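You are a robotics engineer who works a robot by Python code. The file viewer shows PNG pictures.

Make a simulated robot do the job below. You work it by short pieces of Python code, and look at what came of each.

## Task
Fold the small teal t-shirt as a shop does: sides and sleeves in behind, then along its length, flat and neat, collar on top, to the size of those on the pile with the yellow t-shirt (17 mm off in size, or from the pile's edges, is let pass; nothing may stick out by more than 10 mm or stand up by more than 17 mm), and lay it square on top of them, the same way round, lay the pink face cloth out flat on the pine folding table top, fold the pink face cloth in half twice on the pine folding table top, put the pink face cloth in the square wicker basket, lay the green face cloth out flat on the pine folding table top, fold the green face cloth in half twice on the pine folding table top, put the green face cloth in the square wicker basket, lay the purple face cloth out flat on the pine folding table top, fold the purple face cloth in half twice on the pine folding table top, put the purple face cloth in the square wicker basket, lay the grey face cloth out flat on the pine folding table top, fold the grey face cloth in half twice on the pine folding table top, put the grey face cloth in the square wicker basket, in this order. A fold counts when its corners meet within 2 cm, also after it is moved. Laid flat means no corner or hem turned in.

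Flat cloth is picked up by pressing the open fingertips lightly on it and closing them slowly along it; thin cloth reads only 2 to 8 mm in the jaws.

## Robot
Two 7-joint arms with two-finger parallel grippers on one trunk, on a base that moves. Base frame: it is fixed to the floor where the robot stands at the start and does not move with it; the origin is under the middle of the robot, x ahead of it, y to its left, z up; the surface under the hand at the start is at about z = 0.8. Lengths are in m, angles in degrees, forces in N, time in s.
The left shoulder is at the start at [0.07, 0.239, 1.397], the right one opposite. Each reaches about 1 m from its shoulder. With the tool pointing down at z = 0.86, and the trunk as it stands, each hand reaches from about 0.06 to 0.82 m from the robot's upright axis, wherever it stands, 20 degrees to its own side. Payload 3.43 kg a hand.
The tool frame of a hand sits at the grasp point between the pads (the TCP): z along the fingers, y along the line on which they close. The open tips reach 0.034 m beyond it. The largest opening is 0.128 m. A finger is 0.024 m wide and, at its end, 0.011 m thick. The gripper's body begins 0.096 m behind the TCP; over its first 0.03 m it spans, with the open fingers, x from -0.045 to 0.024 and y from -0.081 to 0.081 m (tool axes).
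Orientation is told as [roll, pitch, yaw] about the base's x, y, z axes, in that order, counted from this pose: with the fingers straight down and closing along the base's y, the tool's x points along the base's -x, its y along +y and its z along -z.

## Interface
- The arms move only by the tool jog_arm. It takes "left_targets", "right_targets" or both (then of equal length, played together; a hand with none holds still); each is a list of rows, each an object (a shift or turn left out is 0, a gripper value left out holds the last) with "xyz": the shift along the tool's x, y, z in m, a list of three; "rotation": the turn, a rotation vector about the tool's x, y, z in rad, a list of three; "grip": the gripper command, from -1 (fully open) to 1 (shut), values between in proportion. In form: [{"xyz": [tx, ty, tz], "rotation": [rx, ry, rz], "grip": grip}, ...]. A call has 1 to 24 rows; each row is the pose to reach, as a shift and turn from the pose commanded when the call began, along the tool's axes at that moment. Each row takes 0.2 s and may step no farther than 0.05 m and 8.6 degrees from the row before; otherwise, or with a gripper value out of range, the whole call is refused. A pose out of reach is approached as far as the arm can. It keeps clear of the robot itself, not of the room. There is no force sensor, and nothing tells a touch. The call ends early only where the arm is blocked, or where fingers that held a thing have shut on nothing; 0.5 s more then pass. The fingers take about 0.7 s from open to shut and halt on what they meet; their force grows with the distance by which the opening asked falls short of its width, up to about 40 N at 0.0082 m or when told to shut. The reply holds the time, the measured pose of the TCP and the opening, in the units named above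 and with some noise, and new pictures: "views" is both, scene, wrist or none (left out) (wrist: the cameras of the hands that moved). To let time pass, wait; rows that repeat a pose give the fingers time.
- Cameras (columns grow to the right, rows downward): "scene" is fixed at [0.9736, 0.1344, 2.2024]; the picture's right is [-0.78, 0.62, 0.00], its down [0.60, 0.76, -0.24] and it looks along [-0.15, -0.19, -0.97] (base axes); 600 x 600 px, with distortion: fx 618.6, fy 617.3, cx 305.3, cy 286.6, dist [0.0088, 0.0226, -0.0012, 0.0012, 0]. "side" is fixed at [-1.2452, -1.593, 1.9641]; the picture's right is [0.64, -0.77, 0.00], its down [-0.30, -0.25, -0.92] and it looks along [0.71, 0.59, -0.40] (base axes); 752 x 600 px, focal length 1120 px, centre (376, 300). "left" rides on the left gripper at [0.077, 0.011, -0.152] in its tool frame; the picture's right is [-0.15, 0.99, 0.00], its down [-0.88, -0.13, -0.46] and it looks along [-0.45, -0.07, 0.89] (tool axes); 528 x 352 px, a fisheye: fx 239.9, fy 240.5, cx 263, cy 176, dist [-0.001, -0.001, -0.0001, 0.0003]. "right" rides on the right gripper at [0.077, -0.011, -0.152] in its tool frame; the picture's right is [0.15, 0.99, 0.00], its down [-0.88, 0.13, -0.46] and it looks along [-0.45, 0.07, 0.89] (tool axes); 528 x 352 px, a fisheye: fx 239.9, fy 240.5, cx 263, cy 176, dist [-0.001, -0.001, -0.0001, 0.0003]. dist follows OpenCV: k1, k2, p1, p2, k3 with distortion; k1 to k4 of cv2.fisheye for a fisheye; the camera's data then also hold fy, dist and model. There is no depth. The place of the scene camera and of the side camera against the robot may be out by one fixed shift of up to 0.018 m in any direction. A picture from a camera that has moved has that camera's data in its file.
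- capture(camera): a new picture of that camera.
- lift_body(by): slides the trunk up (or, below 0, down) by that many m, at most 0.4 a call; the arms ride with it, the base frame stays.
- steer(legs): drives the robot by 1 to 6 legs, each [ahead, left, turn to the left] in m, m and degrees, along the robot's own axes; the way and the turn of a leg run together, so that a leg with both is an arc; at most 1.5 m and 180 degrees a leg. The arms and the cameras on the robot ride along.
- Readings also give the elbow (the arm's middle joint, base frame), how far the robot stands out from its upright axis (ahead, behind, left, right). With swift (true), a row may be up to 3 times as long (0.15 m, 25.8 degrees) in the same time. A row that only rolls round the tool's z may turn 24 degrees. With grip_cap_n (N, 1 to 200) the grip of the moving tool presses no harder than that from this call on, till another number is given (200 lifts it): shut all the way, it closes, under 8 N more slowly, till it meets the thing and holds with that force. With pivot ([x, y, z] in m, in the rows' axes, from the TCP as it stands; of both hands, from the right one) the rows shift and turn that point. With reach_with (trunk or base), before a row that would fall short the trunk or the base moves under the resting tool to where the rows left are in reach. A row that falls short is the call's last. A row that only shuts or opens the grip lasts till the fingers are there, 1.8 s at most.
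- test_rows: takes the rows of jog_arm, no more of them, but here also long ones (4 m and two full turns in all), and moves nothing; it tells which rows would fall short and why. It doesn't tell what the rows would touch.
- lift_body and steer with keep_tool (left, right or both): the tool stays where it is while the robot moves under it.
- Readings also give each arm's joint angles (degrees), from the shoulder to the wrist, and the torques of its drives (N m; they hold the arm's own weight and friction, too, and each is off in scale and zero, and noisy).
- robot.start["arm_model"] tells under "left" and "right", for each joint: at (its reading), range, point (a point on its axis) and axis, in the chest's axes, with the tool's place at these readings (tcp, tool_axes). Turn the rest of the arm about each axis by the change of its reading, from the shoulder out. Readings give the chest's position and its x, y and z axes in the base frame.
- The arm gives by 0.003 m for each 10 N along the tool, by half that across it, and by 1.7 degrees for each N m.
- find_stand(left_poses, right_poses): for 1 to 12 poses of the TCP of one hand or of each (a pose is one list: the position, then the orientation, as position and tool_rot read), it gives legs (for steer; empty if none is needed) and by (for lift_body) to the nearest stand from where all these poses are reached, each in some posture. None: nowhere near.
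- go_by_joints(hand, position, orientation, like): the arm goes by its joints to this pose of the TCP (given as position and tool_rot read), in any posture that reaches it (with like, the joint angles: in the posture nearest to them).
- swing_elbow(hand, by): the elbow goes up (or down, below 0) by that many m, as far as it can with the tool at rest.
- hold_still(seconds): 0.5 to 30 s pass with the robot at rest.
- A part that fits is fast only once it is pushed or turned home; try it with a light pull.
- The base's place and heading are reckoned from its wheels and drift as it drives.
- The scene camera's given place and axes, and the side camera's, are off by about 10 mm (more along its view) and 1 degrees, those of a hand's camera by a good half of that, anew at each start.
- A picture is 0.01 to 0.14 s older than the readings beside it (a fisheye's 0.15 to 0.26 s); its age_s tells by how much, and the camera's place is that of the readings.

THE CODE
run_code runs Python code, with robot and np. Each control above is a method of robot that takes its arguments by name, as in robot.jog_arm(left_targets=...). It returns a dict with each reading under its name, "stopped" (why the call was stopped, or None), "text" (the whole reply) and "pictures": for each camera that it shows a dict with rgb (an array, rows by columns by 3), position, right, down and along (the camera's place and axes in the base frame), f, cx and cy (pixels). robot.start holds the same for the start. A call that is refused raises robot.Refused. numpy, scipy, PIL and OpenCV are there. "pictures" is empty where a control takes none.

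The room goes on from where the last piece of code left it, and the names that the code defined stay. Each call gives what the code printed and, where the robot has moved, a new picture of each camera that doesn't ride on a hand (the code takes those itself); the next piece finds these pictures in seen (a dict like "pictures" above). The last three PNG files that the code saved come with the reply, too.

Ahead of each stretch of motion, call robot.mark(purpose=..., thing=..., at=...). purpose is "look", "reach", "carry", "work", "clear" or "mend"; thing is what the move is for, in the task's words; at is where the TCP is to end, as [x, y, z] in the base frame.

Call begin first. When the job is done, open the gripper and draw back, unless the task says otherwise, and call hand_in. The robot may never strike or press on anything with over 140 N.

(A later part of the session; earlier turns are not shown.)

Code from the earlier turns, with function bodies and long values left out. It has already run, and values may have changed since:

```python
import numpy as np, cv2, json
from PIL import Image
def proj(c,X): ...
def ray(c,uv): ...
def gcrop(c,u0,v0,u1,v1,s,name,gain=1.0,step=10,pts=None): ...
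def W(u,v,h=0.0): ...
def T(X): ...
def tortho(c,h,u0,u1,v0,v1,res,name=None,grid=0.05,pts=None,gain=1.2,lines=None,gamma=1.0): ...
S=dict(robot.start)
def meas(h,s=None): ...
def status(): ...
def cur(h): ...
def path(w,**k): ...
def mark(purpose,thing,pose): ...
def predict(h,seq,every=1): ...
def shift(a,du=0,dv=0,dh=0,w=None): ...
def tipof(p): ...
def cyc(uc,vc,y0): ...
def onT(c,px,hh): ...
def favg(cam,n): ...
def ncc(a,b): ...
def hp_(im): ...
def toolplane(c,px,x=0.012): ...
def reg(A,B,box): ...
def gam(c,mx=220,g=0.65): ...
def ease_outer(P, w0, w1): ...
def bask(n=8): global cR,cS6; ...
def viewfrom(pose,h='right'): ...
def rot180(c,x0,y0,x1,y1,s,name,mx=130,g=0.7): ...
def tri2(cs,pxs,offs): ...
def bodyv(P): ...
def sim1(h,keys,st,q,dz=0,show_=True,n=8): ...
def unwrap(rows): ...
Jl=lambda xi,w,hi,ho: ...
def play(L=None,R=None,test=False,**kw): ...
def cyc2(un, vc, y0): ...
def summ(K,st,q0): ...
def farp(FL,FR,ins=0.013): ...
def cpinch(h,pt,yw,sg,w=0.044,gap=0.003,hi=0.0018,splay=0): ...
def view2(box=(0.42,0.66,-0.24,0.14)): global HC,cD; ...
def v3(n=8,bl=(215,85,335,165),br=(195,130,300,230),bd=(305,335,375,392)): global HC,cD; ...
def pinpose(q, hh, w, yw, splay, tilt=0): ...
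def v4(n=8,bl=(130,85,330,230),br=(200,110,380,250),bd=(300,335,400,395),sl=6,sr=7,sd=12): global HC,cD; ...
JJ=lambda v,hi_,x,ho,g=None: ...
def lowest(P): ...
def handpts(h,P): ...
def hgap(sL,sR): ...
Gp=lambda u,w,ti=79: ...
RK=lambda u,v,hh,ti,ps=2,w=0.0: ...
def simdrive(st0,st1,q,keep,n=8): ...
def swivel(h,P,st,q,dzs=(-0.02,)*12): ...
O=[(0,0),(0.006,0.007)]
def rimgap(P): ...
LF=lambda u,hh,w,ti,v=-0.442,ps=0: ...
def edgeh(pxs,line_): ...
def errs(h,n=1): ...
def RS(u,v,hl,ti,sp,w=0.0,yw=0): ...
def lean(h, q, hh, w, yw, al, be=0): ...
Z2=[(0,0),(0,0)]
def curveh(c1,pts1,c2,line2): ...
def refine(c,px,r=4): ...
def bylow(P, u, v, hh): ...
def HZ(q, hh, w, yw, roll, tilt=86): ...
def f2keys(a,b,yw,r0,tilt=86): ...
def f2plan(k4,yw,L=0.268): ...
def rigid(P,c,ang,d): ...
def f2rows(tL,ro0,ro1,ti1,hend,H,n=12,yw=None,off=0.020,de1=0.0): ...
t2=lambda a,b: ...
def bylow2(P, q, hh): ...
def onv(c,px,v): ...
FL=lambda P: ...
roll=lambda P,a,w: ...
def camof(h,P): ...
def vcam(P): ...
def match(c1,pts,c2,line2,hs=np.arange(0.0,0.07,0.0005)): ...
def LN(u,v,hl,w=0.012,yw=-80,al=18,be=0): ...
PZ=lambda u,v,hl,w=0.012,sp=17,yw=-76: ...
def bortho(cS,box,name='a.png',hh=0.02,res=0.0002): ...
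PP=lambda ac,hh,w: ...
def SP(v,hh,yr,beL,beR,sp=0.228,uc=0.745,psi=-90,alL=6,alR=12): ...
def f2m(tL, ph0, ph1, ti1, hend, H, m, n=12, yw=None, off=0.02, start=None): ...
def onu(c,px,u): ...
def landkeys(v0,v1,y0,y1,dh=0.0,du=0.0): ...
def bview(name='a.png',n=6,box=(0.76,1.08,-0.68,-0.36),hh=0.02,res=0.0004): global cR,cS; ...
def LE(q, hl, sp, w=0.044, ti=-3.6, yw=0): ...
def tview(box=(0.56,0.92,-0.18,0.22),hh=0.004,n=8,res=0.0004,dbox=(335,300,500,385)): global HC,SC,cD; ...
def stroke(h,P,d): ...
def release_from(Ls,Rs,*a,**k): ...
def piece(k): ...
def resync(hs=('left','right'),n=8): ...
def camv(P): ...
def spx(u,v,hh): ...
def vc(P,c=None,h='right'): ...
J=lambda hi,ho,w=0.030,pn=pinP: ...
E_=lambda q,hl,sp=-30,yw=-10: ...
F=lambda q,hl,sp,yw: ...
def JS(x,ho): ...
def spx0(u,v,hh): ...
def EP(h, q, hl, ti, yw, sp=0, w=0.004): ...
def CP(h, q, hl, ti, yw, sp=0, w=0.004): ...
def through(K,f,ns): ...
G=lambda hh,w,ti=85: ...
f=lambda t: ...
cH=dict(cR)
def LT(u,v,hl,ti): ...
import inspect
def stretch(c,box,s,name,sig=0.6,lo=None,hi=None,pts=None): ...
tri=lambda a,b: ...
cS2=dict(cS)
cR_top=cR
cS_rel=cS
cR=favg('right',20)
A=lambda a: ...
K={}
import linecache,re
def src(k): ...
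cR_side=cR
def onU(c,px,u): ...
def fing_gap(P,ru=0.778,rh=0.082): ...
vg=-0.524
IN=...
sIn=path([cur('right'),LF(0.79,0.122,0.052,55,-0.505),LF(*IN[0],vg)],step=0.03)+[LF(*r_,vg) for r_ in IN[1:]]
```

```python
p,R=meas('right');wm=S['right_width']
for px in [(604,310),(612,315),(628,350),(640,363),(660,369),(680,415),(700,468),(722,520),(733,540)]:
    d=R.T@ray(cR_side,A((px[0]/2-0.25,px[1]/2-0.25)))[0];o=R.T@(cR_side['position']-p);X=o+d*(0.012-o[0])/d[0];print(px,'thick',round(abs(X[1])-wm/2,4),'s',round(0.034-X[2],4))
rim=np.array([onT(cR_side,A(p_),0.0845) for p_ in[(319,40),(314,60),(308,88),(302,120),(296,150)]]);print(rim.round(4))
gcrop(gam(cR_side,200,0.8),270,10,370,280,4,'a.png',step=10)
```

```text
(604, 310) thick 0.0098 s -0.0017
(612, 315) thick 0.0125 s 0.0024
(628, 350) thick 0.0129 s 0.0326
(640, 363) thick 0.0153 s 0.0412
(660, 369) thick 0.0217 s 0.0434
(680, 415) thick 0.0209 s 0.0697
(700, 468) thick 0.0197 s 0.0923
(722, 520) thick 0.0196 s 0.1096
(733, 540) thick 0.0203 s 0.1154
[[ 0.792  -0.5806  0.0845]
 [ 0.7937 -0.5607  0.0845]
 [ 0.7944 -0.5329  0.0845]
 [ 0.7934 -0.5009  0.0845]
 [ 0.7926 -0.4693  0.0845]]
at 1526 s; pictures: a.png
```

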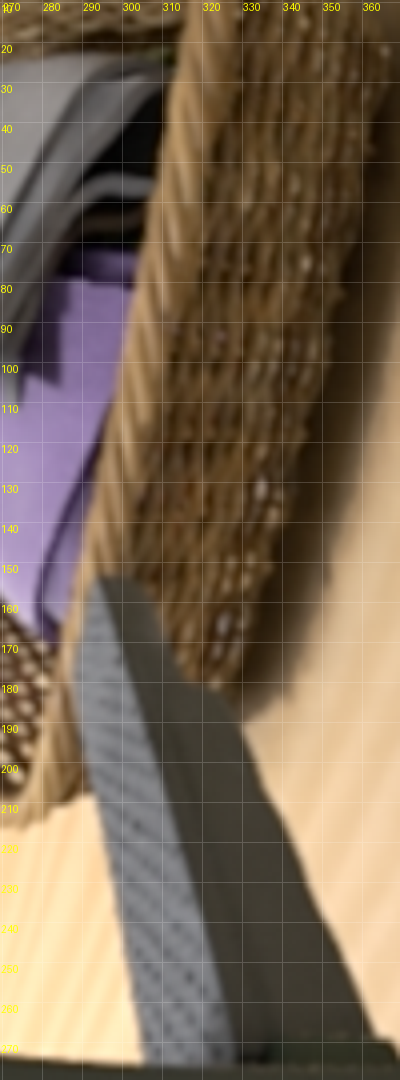

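```python
def fing_gap(P,ru=0.794,rh=0.0845):
    s=np.linspace(0,0.13,53);t=np.interp(s,[0,0.035,0.041,0.0435,0.13],[0.0115,0.013,0.015,0.0215,0.021])
    pts=[T(P[0]+P[1]@np.array([0,g*(P[2]/2+tt),0.034-ss])) for g in(-1,1) for ss,tt in zip(s,t)]
    pts+=[T(P[0]+P[1]@np.array([0,y,-0.096])) for y in np.linspace(-0.081,0.081,40)]
    pts=np.array(pts);return round(float((np.hypot(pts[:,0]-ru,pts[:,2]-rh)-0.007).min()),4)
vg=-0.523
IN=[(0.818,0.111,0.070,44),(0.832,0.095,0.072,43),(0.843,0.0835,0.072,43),(0.851,0.075,0.072,43.5),(0.858,0.068,0.072,44),(0.8645,0.0645,0.072,45)]
sIn=path([cur('right'),LF(0.792,0.128,0.062,51,-0.512),LF(*IN[0],vg)],step=0.03)[:-1]+[LF(*r_,vg) for r_ in IN]
print([fing_gap(P) for P in sIn],[lowest(P).round(4).tolist() for P in sIn[-3:]]);predict('right',sIn);r=play(R=sIn,test=True)
if 'every row' in r['text'] and min(fing_gap(P) for P in sIn)>0.005:
    mark('mend','grey face cloth',sIn[-1]);r=play(R=sIn);status()
    cR=favg('right',14);cS=favg('scene',12)
    gcrop(gam(cR,130,0.7),230,40,370,240,5,'b.png',step=10);bortho(cS,(0.78,1.02,-0.68,-0.40),'a.png',0.075,0.0003)
```

```text
[0.0416, 0.0325, 0.0255, 0.0178, 0.0173, 0.0157, 0.0104, 0.0064, 0.0062, 0.0074] [[0.843, -0.511, 0.0674], [0.8501, -0.511, 0.0604], [0.8567, -0.511, 0.0567]]
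right elbow v range -0.53 -0.48 h min 0.22 end [ 0.36 -0.51  0.24] q [8, 32, 2, 93, 32, -56, -90] res 0.0002
test 10 rows: every row is in reach
left tcp [0.7434 0.1897 0.132 ] err [ 0.5 -1.3 -0.2] ori [-70.4   9.1 -13.6] w 0.0458 elbow [0.58 0.46 0.44] q [63, 42, -94, 114, 46, -85, 8]
right tcp [ 0.8657 -0.5226  0.1134] err [-0.2  0.4 -0.6] ori [ 89.9  -0.2 -44.9] w 0.0702 elbow [ 0.36 -0.51  0.24] q [7, 32, 3, 94, 31, -57, -89]
t 1528.2 stopped None chest z 1.3956
at 1528 s; pictures: scene, side, b.png, a.png
```

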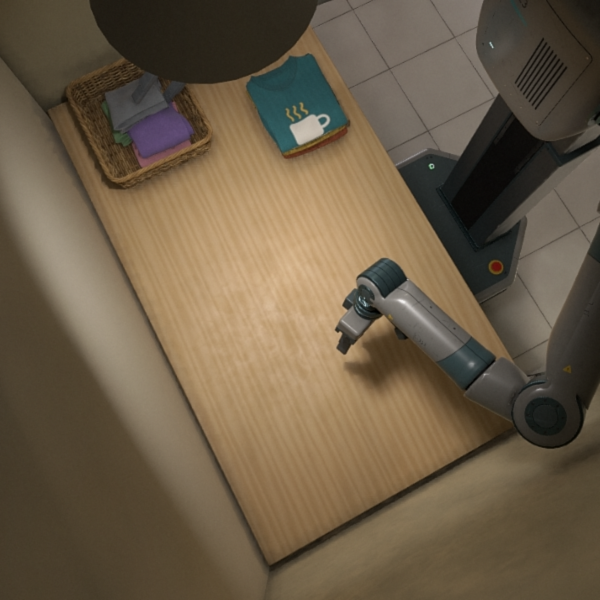

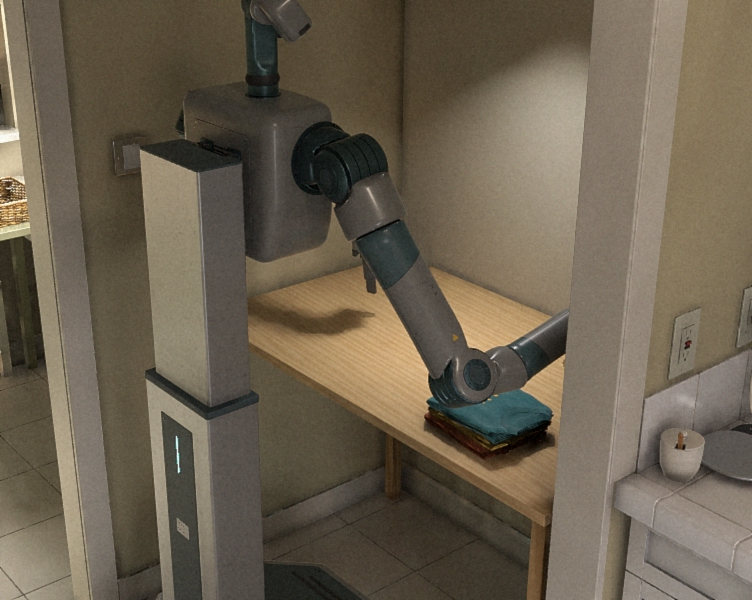

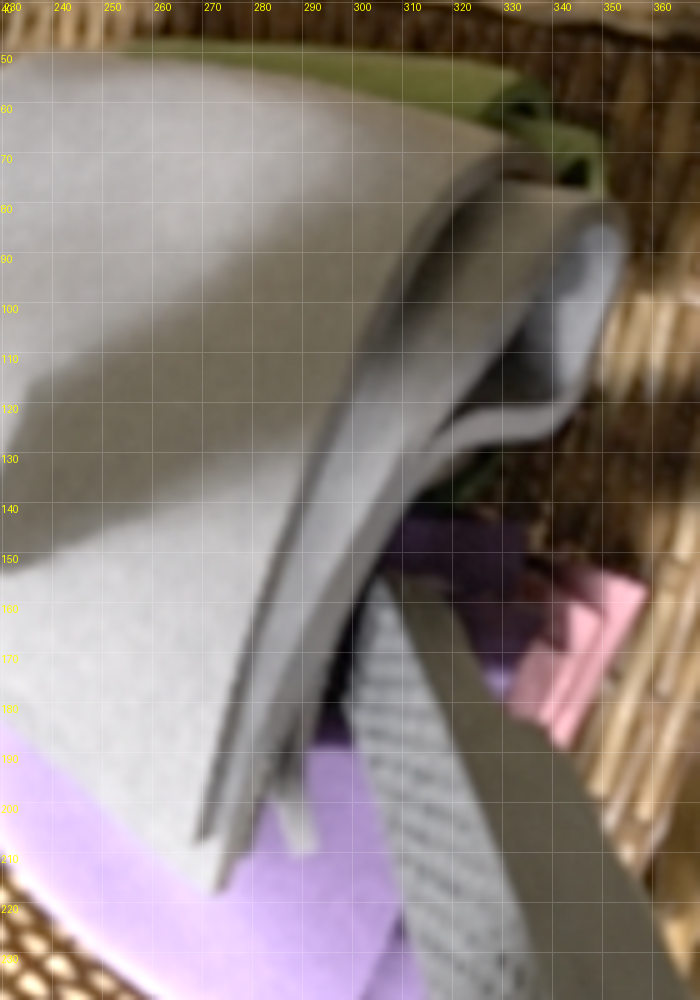

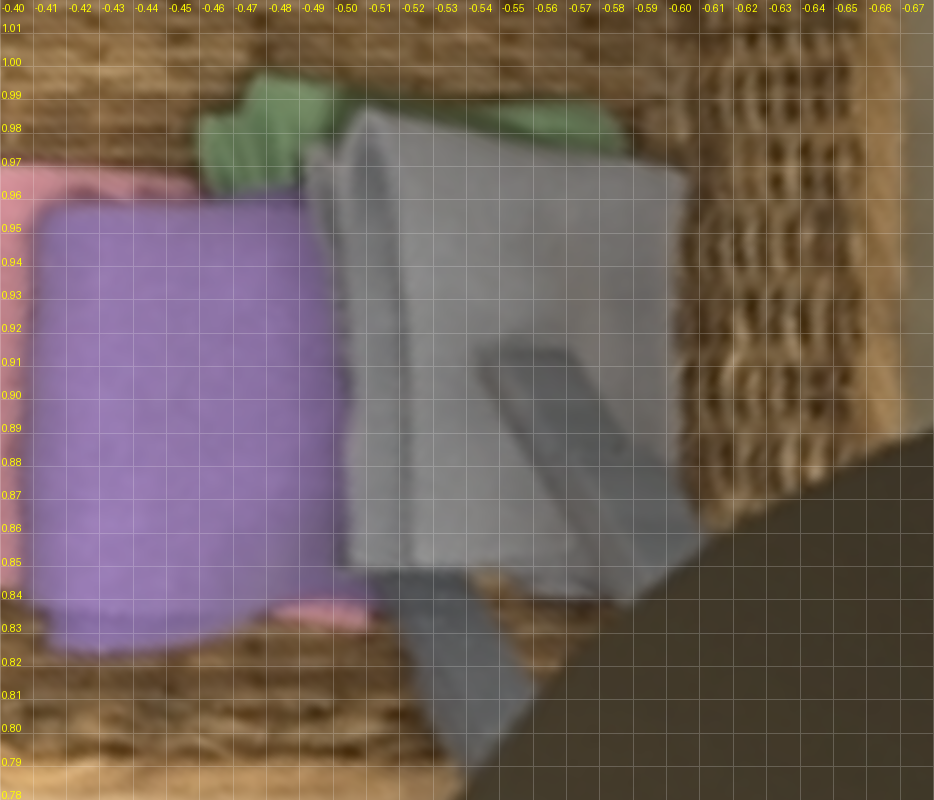

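```python
cR=favg('right',30);cS=favg('scene',24);cR_in=cR
gcrop(gam(cR,70,0.6),280,125,365,225,10,'b.png',step=5)
bortho(cS,(0.80,0.89,-0.57,-0.44),'a.png',0.055,0.00013)
bortho(cS_rel,(0.80,0.89,-0.57,-0.44),'c.png',0.055,0.00013)
for nm,X in [('purple k4 before',(0.8287,-0.5377,0.059)),('purple k3 before',(0.841,-0.549,0.054)),('grey k1',K['k1']),('grey k3',K['k3']),('grey k4',K['k4'])]: print(nm,proj(cR,W(*X)[None]).round(1))
```

```text
purple k4 before [[346.  169.3]]
purple k3 before [[339.  148.1]]
grey k1 [[291.2 214.4]]
grey k3 [[273.6 222.5]]
grey k4 [[271.4 208.2]]
at 1528 s; pictures: b.png, a.png, c.png
```

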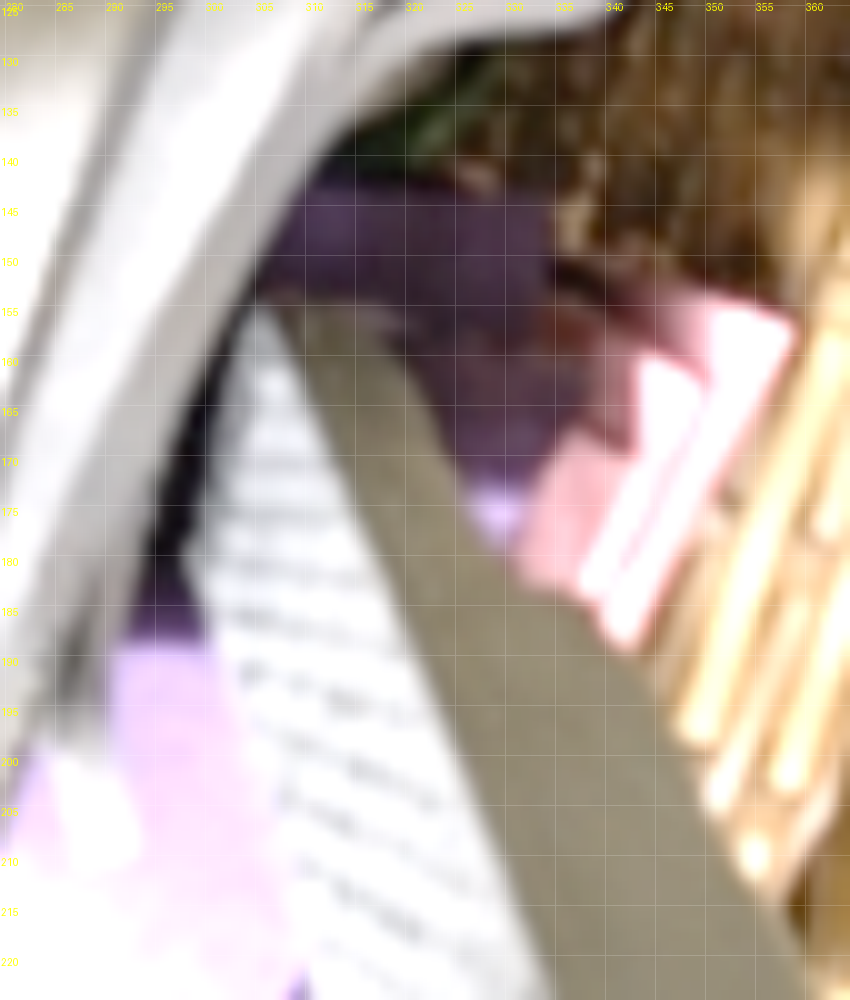

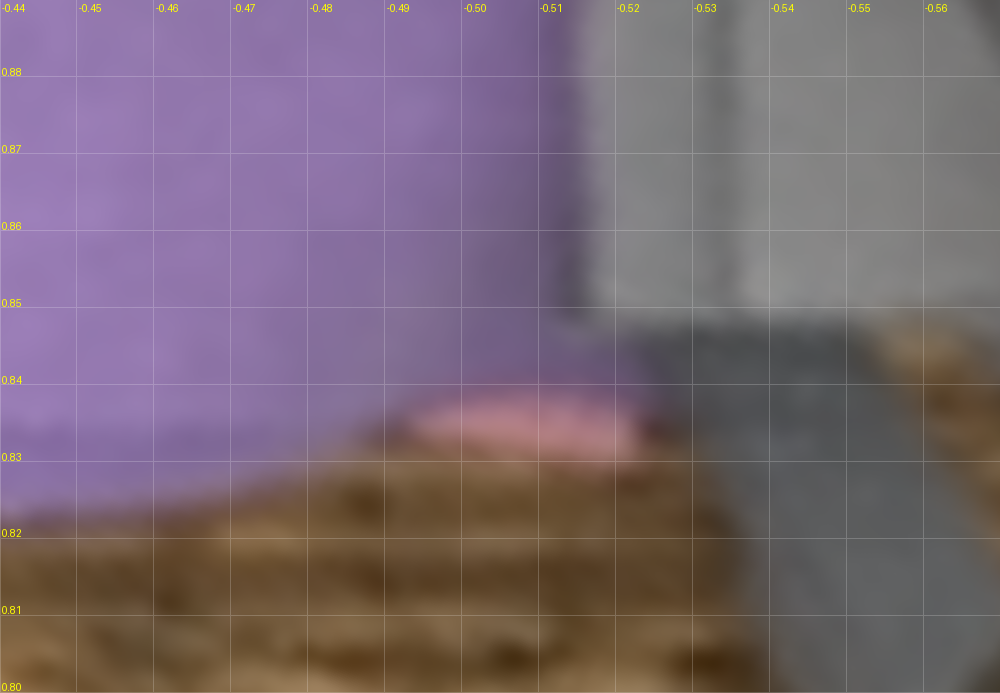

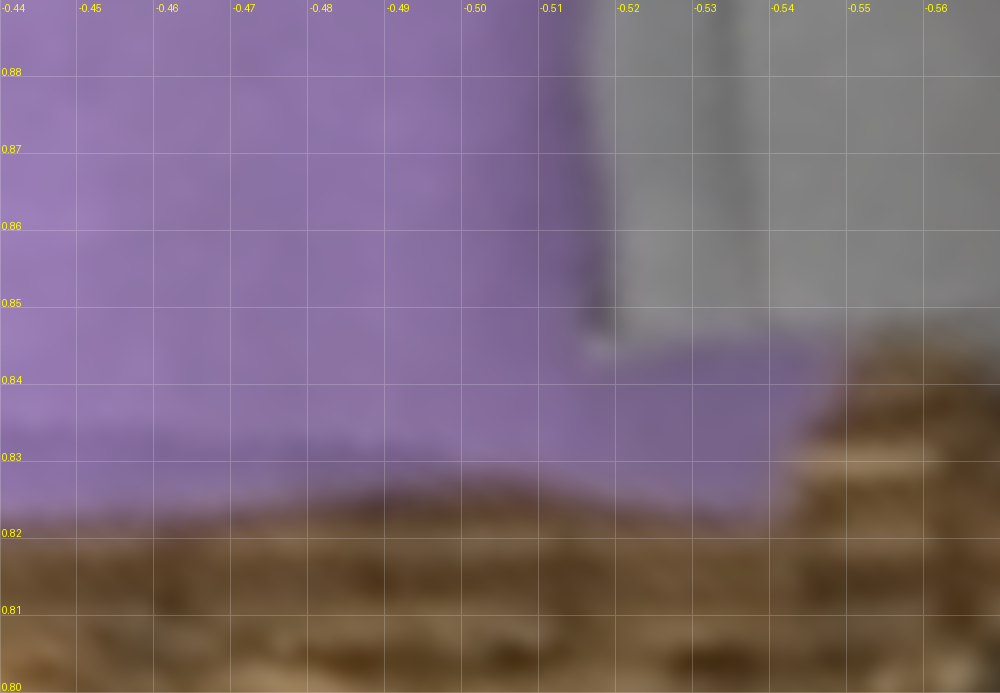

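```python
CL=[(0.869,0.0675,0.068,45.5),(0.872,0.074,0.058,47),(0.8735,0.080,0.044,49),(0.874,0.084,0.031,50),(0.874,0.086,0.020,50),(0.874,0.087,0.012,50)]
sC=[LF(*r_,vg) for r_ in CL];sC+=[shift(sC[-1],w=0.0)]*2
print([fing_gap(P) for P in sC],tipof(sC[-1]).round(4));predict('right',sC)
mark('mend','grey face cloth',sC[-1]);r=play(R=sC,grip_cap_n=25);status()
cR=favg('right',20);cS=favg('scene',12);cR_cl=cR
gcrop(gam(cR,120,0.65),220,50,370,250,5,'b.png',step=10);bortho(cS,(0.78,1.02,-0.68,-0.40),'a.png',0.075,0.0003)
```

```text
[0.0121, 0.0172, 0.0204, 0.0227, 0.0242, 0.0249, 0.0309, 0.0309] [ 0.8779 -0.523   0.0916]
right elbow v range -0.51 -0.5 h min 0.23 end [ 0.33 -0.5   0.23] q [3, 31, 4, 95, 31, -50, -91] res 0.0001
left tcp [0.7434 0.1898 0.132 ] err [ 0.5 -1.2 -0.2] ori [-70.4   9.1 -13.6] w 0.0458 elbow [0.58 0.46 0.44] q [63, 42, -94, 114, 46, -85, 8]
right tcp [ 0.8521 -0.5228  0.1129] err [ 0.3  0.2 -0.6] ori [ 89.9  -0.3 -50. ] w 0.0101 elbow [ 0.33 -0.5   0.23] q [3, 31, 4, 96, 31, -50, -90]
t 1531.2 stopped None chest z 1.3958
at 1531 s; pictures: scene, side, b.png, a.png
```

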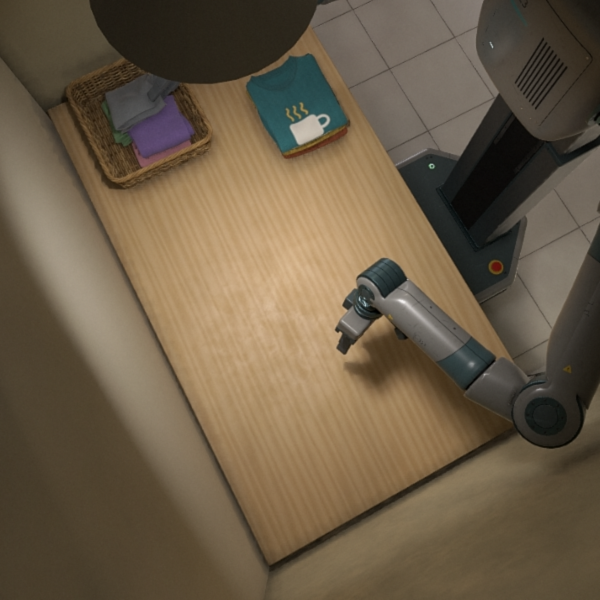

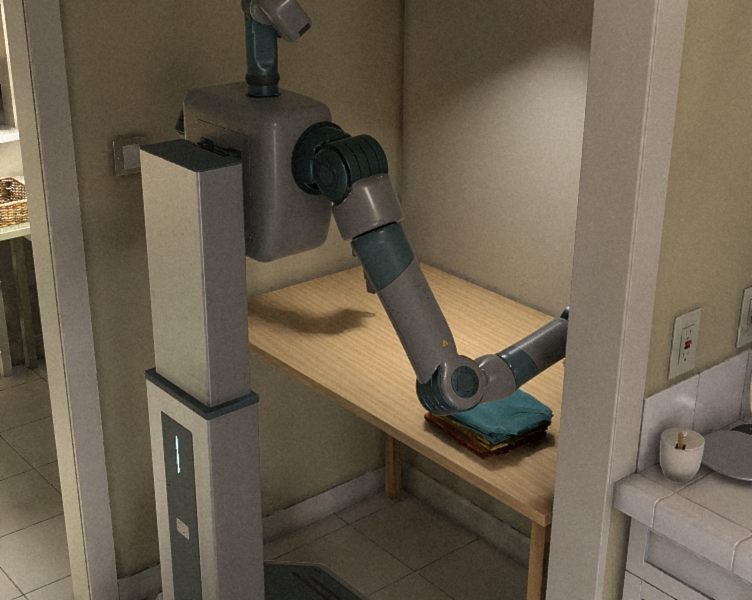

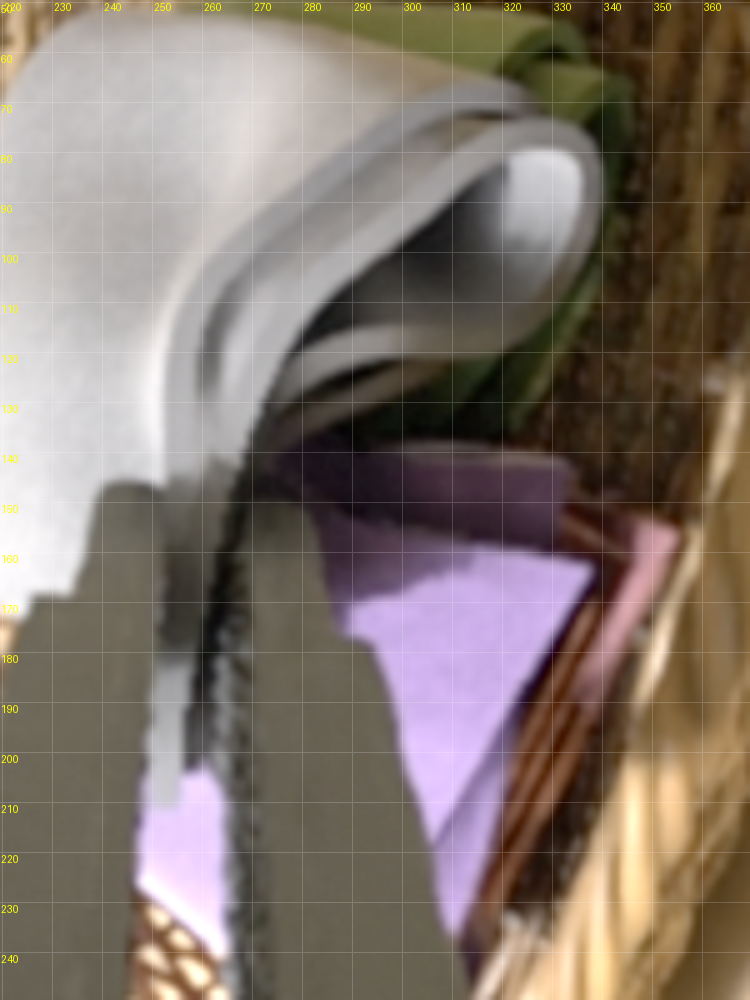

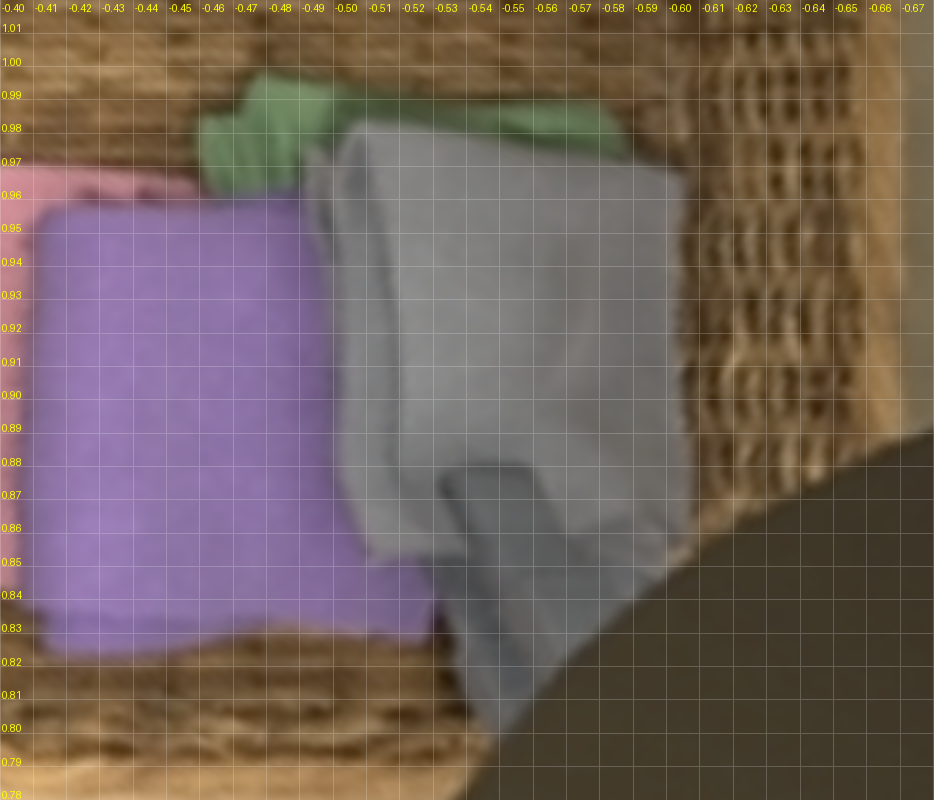

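```python
UP=[(0.880,-0.528,0.103,52),(0.886,-0.534,0.120,55),(0.896,-0.537,0.138,58),(0.908,-0.537,0.156,61),(0.919,-0.535,0.175,63),(0.924,-0.526,0.195,64),(0.921,-0.505,0.207,64),(0.914,-0.480,0.209,64),(0.908,-0.463,0.205,64),(0.906,-0.458,0.200,64)]
sU=[RK(u,v,h_,ti,0) for u,v,h_,ti in UP]
E=predict('right',sU);print([camv(p).round(3) for p in sU[:5]]);r=play(R=sU,test=True)
if 'every row' in r['text'] and E[:,2].min()>0.2:
    mark('mend','grey face cloth',RK(0.853,-0.458,0.082,38,0));r=play(R=sU,grip_cap_n=25);status()
    cR=favg('right',20);cS=favg('scene',24);cR_h=cR;cS_h=cS
    gcrop(gam(cR,170,0.7),200,10,400,230,5,'b.png',step=10);bortho(cS,(0.78,1.02,-0.66,-0.36),'a.png',0.06,0.0003)
```

```text
right elbow v range -0.51 -0.46 h min 0.21 end [ 0.34 -0.46  0.21] q [4, 24, 6, 108, 22, -49, -86] res 0.0001
[array([ 0.74 , -0.635,  0.226]), array([ 0.74 , -0.641,  0.236]), array([ 0.744, -0.644,  0.246]), array([ 0.751, -0.644,  0.256]), array([ 0.758, -0.642,  0.269])]
test 10 rows: every row is in reach
left tcp [0.7434 0.19   0.1321] err [ 0.6 -1.  -0.1] ori [-70.4   9.1 -13.6] w 0.0458 elbow [0.58 0.46 0.44] q [63, 42, -94, 114, 46, -85, 8]
right tcp [ 0.8759 -0.4578  0.215 ] err [0.4 0.2 0.1] ori [ 90.   -0.2 -64.1] w 0.0101 elbow [ 0.34 -0.46  0.21] q [4, 24, 7, 109, 22, -50, -87]
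t 1533.7 stopped None chest z 1.396
at 1535 s; pictures: scene, side, b.png, a.png
```

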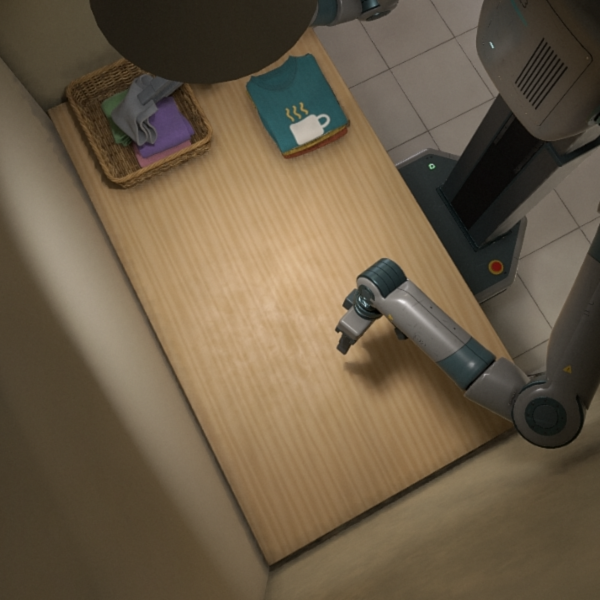

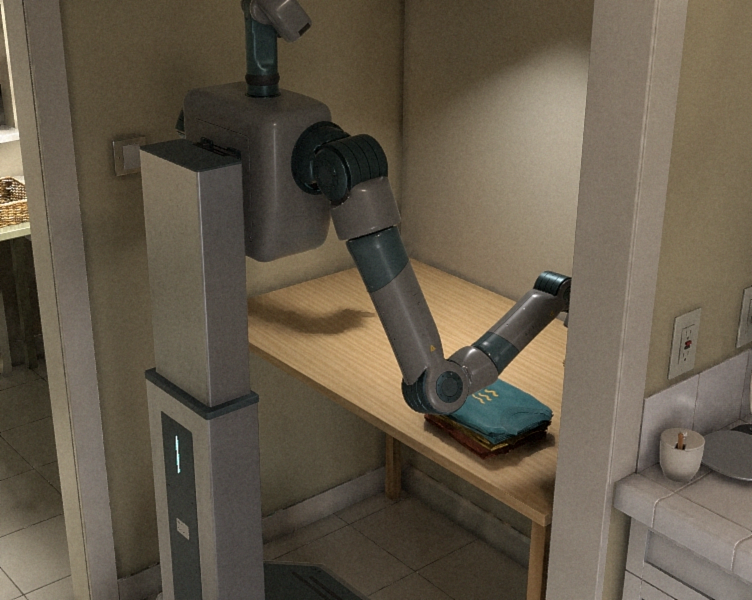

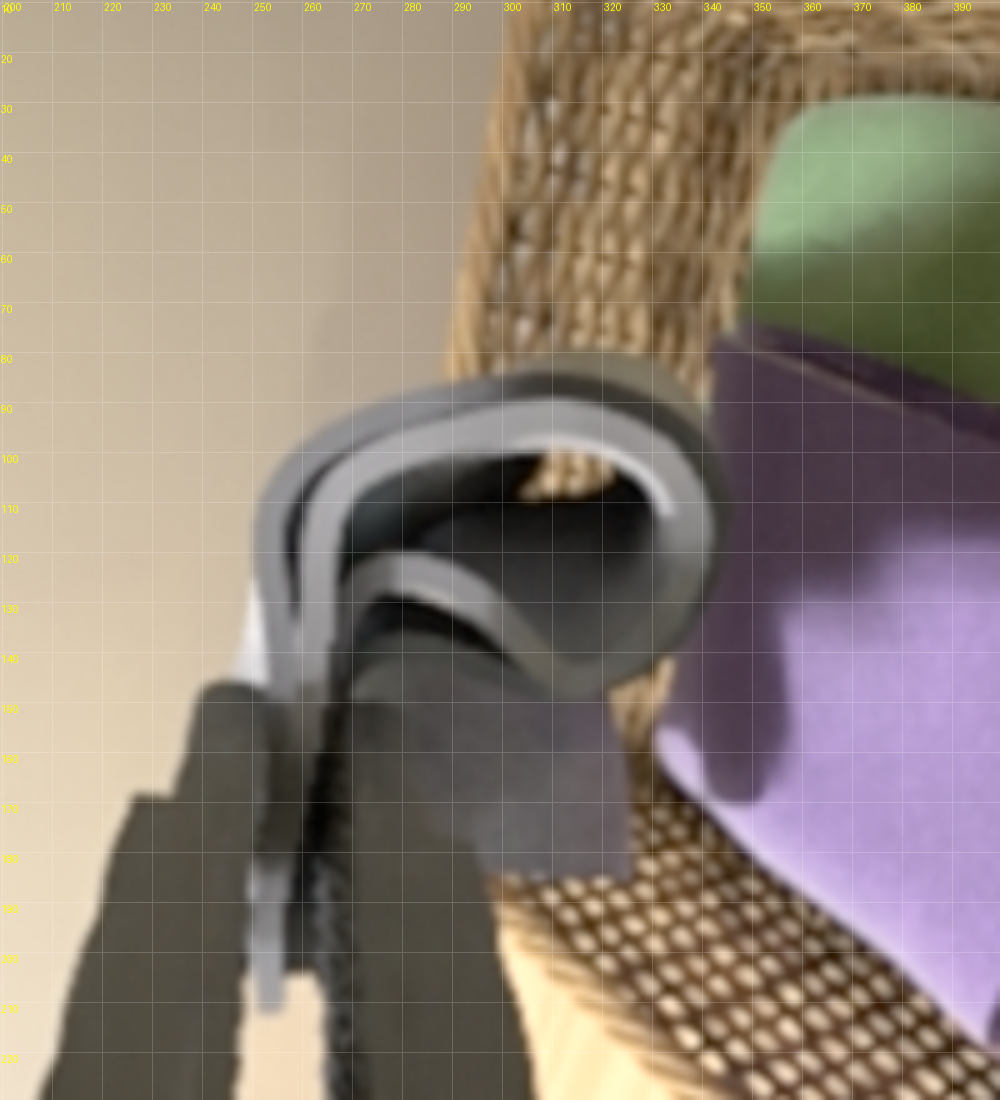

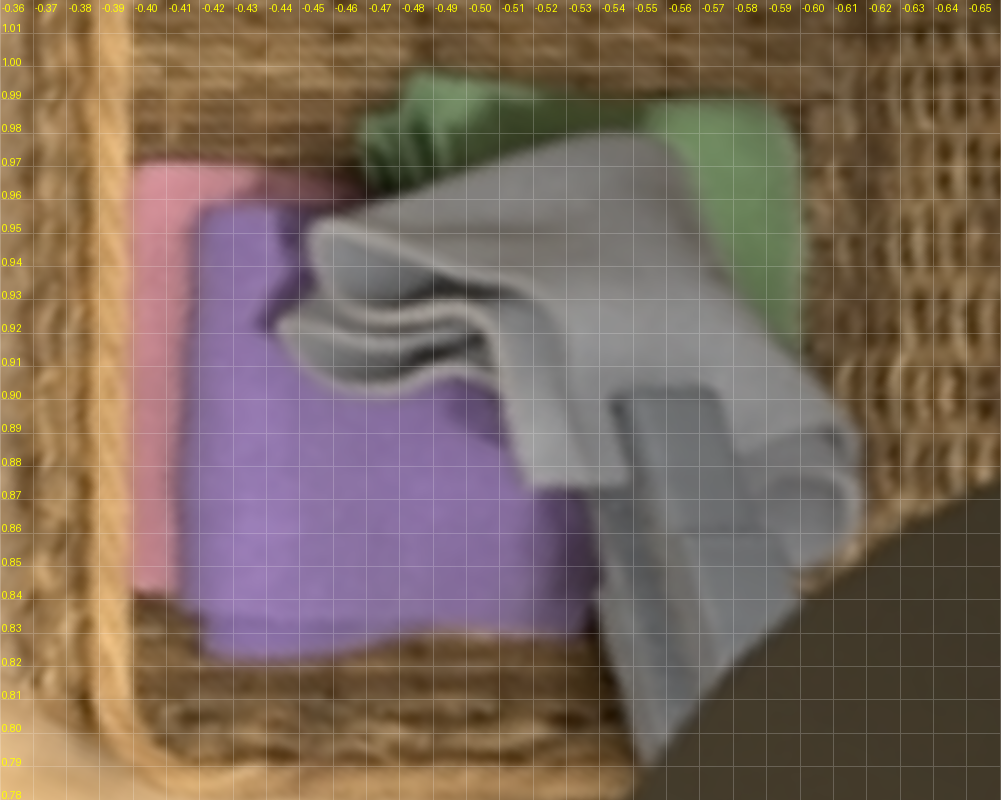

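```python
t0=tipof(cur('right'));print(t0)
X=tri2([cR,cS],[A((325,185)),A(spx(0.923,-0.442,0.06))],O);print('m1',X,(X[0]-t0).round(3))
X=tri2([cR,cS],[A((310,103)),A(spx(0.975,-0.555,0.06))],O);print('tube far',X,(X[0]-t0).round(3))
X=tri2([cR,cS],[A((340,113)),A(spx(0.848,-0.598,0.06))],O);print('tube near bottom?',X,(X[0]-t0).round(3))
X=tri2([cR,cS],[A((310,87)),A(spx(0.885,-0.617,0.06))],O);print('tube near right?',X,(X[0]-t0).round(3))
cR=favg('right',30)
Image.fromarray(gam(cR,170,0.7)['rgb']).resize((1056,704),Image.BICUBIC).save('h.png')
gcrop(gam(cR,80,0.6),330,60,470,150,7,'b.png',step=10)
cD=favg('side',8);gcrop(gam(cD,220,0.8),480,240,600,400,6,'d.png',1.0,10)
```

```text
[ 0.906 -0.458  0.2  ]
m1 (array([ 0.9221, -0.4188,  0.1004]), [0.0013, 0.0013]) [ 0.016  0.039 -0.1  ]
tube far (array([ 0.9678, -0.5074,  0.1191]), [0.0099, 0.0099]) [ 0.062 -0.049 -0.081]
tube near bottom? (array([ 0.8539, -0.5163,  0.1798]), [0.0022, 0.0022]) [-0.052 -0.058 -0.02 ]
tube near right? (array([ 0.8867, -0.5281,  0.1827]), [0.0052, 0.0052]) [-0.019 -0.07  -0.017]
at 1535 s; pictures: h.png, b.png, d.png
```

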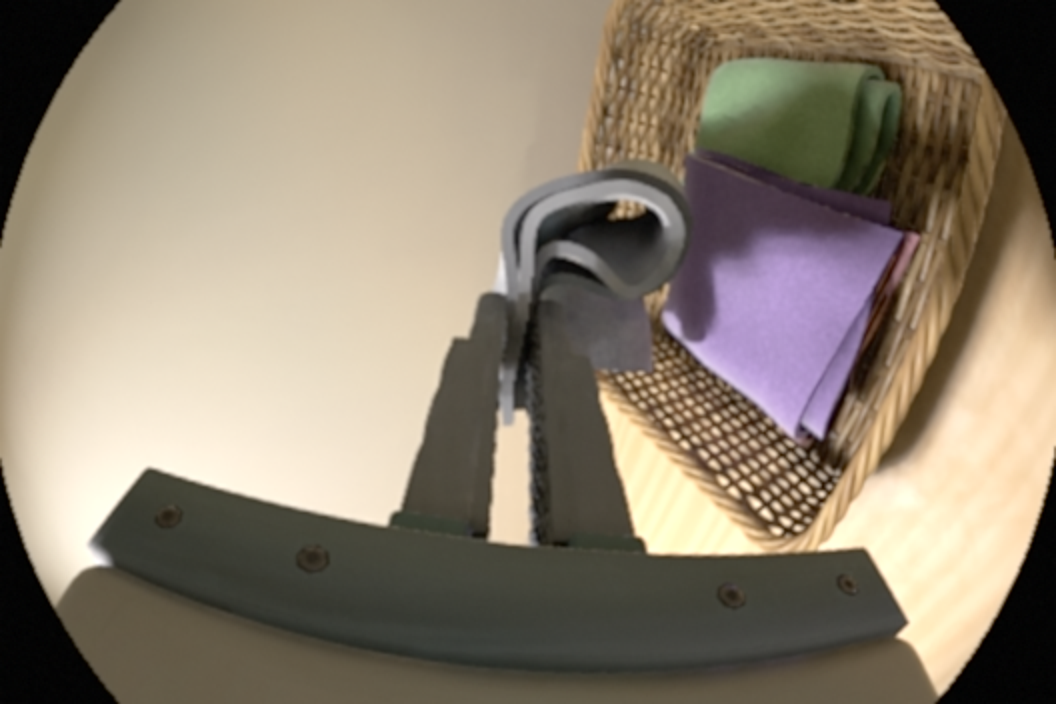

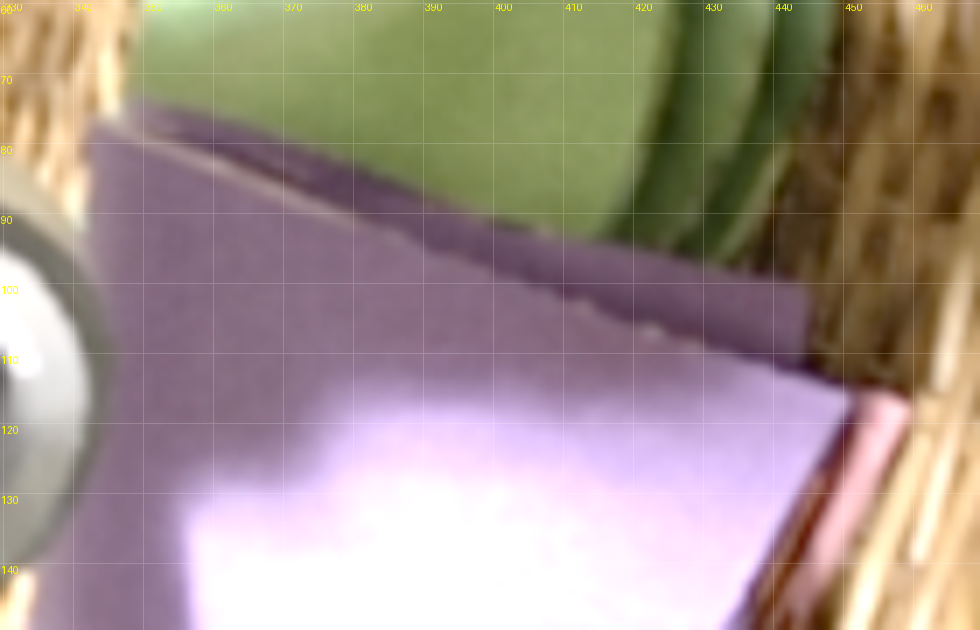

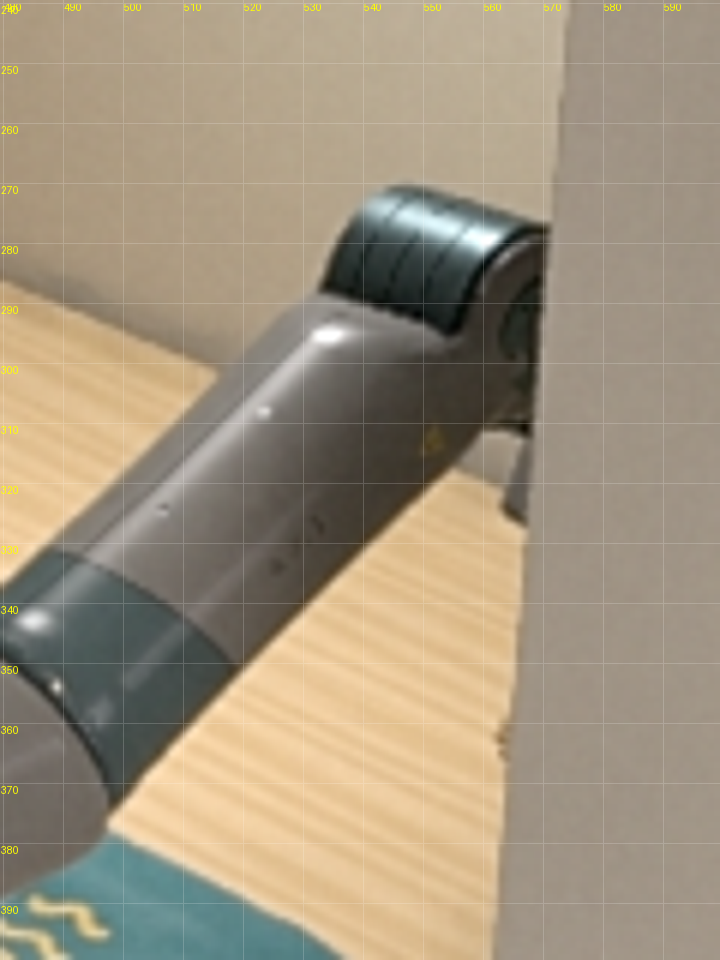

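```python
cR_h=cR
print('k4',tri2([cR,cR_cl],[A((451.5,116.5)),A((339,162))],Z2),'k3',tri2([cR,cR_cl],[A((444.5,100.5)),A((333,141.5))],Z2))
def ortho_cam(c,hh,box,res,name,mx=110,g=0.6):
    c=dict(c)
    if 'f32' not in c: c['f32']=c['rgb'].astype(float)
    tortho(gam(c,mx,g),hh,*box,res,name,grid=0.01,gain=1.0)
print(T(cH['position']).round(3),T(cR['position']).round(3),T(cR_cl['position']).round(3))
ortho_cam(cH,0.052,(0.80,0.99,-0.60,-0.50),0.0002,'a.png',mx=110)
ortho_cam(cR,0.052,(0.80,0.99,-0.60,-0.50),0.0002,'b.png',mx=70)
ortho_cam(cR_cl,0.052,(0.80,0.90,-0.59,-0.47),0.00013,'c.png',mx=60)
```

```text
k4 (array([ 0.8343, -0.535 ,  0.0409]), [0.0003, 0.0003]) k3 (array([ 0.8482, -0.5473,  0.0358]), [0.0, 0.0])
[ 0.915 -0.591  0.37 ] [ 0.753 -0.535  0.283] [ 0.749 -0.6    0.209]
at 1535 s; pictures: a.png, b.png, c.png
```

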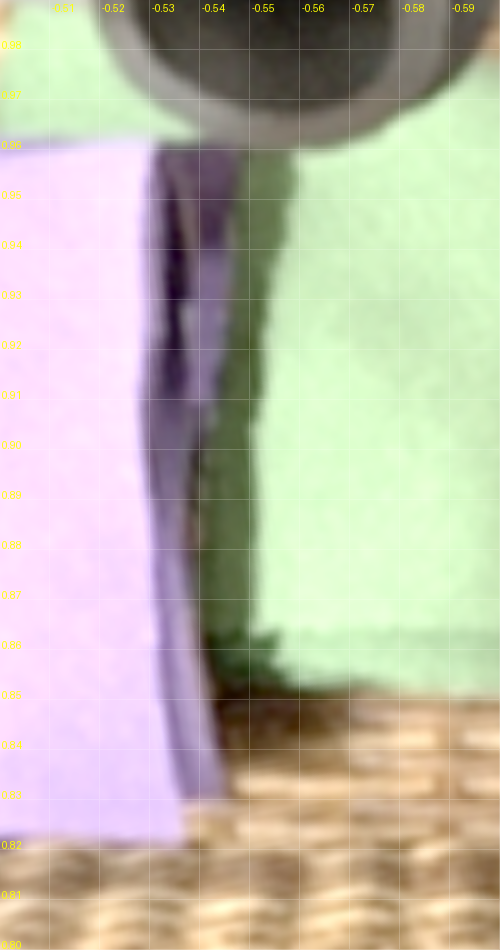

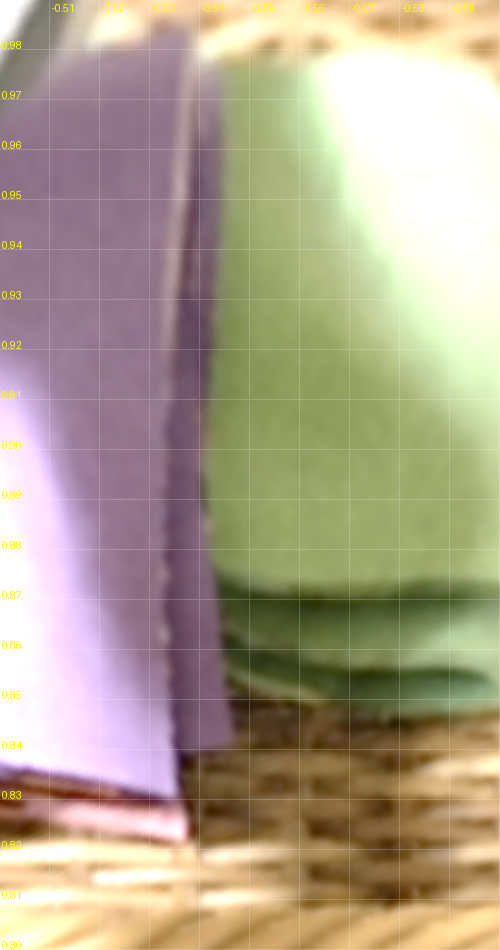

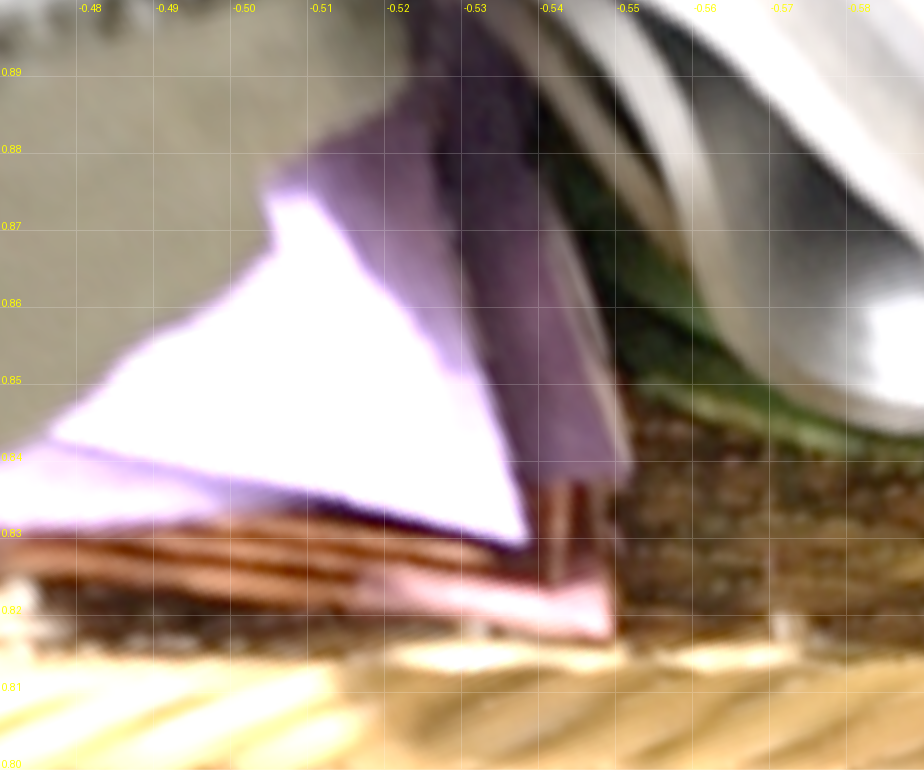

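```python
gcrop(gam(cR_h,70,0.55),385,105,470,235,8,'a.png',step=10)
gcrop(gam(cR_cl,60,0.55),295,135,365,270,8,'b.png',step=10)
gcrop(gam(cR_side,90,0.55),265,90,315,185,11,'c.png',step=10)
```

```text
at 1535 s; pictures: a.png, b.png, c.png
```

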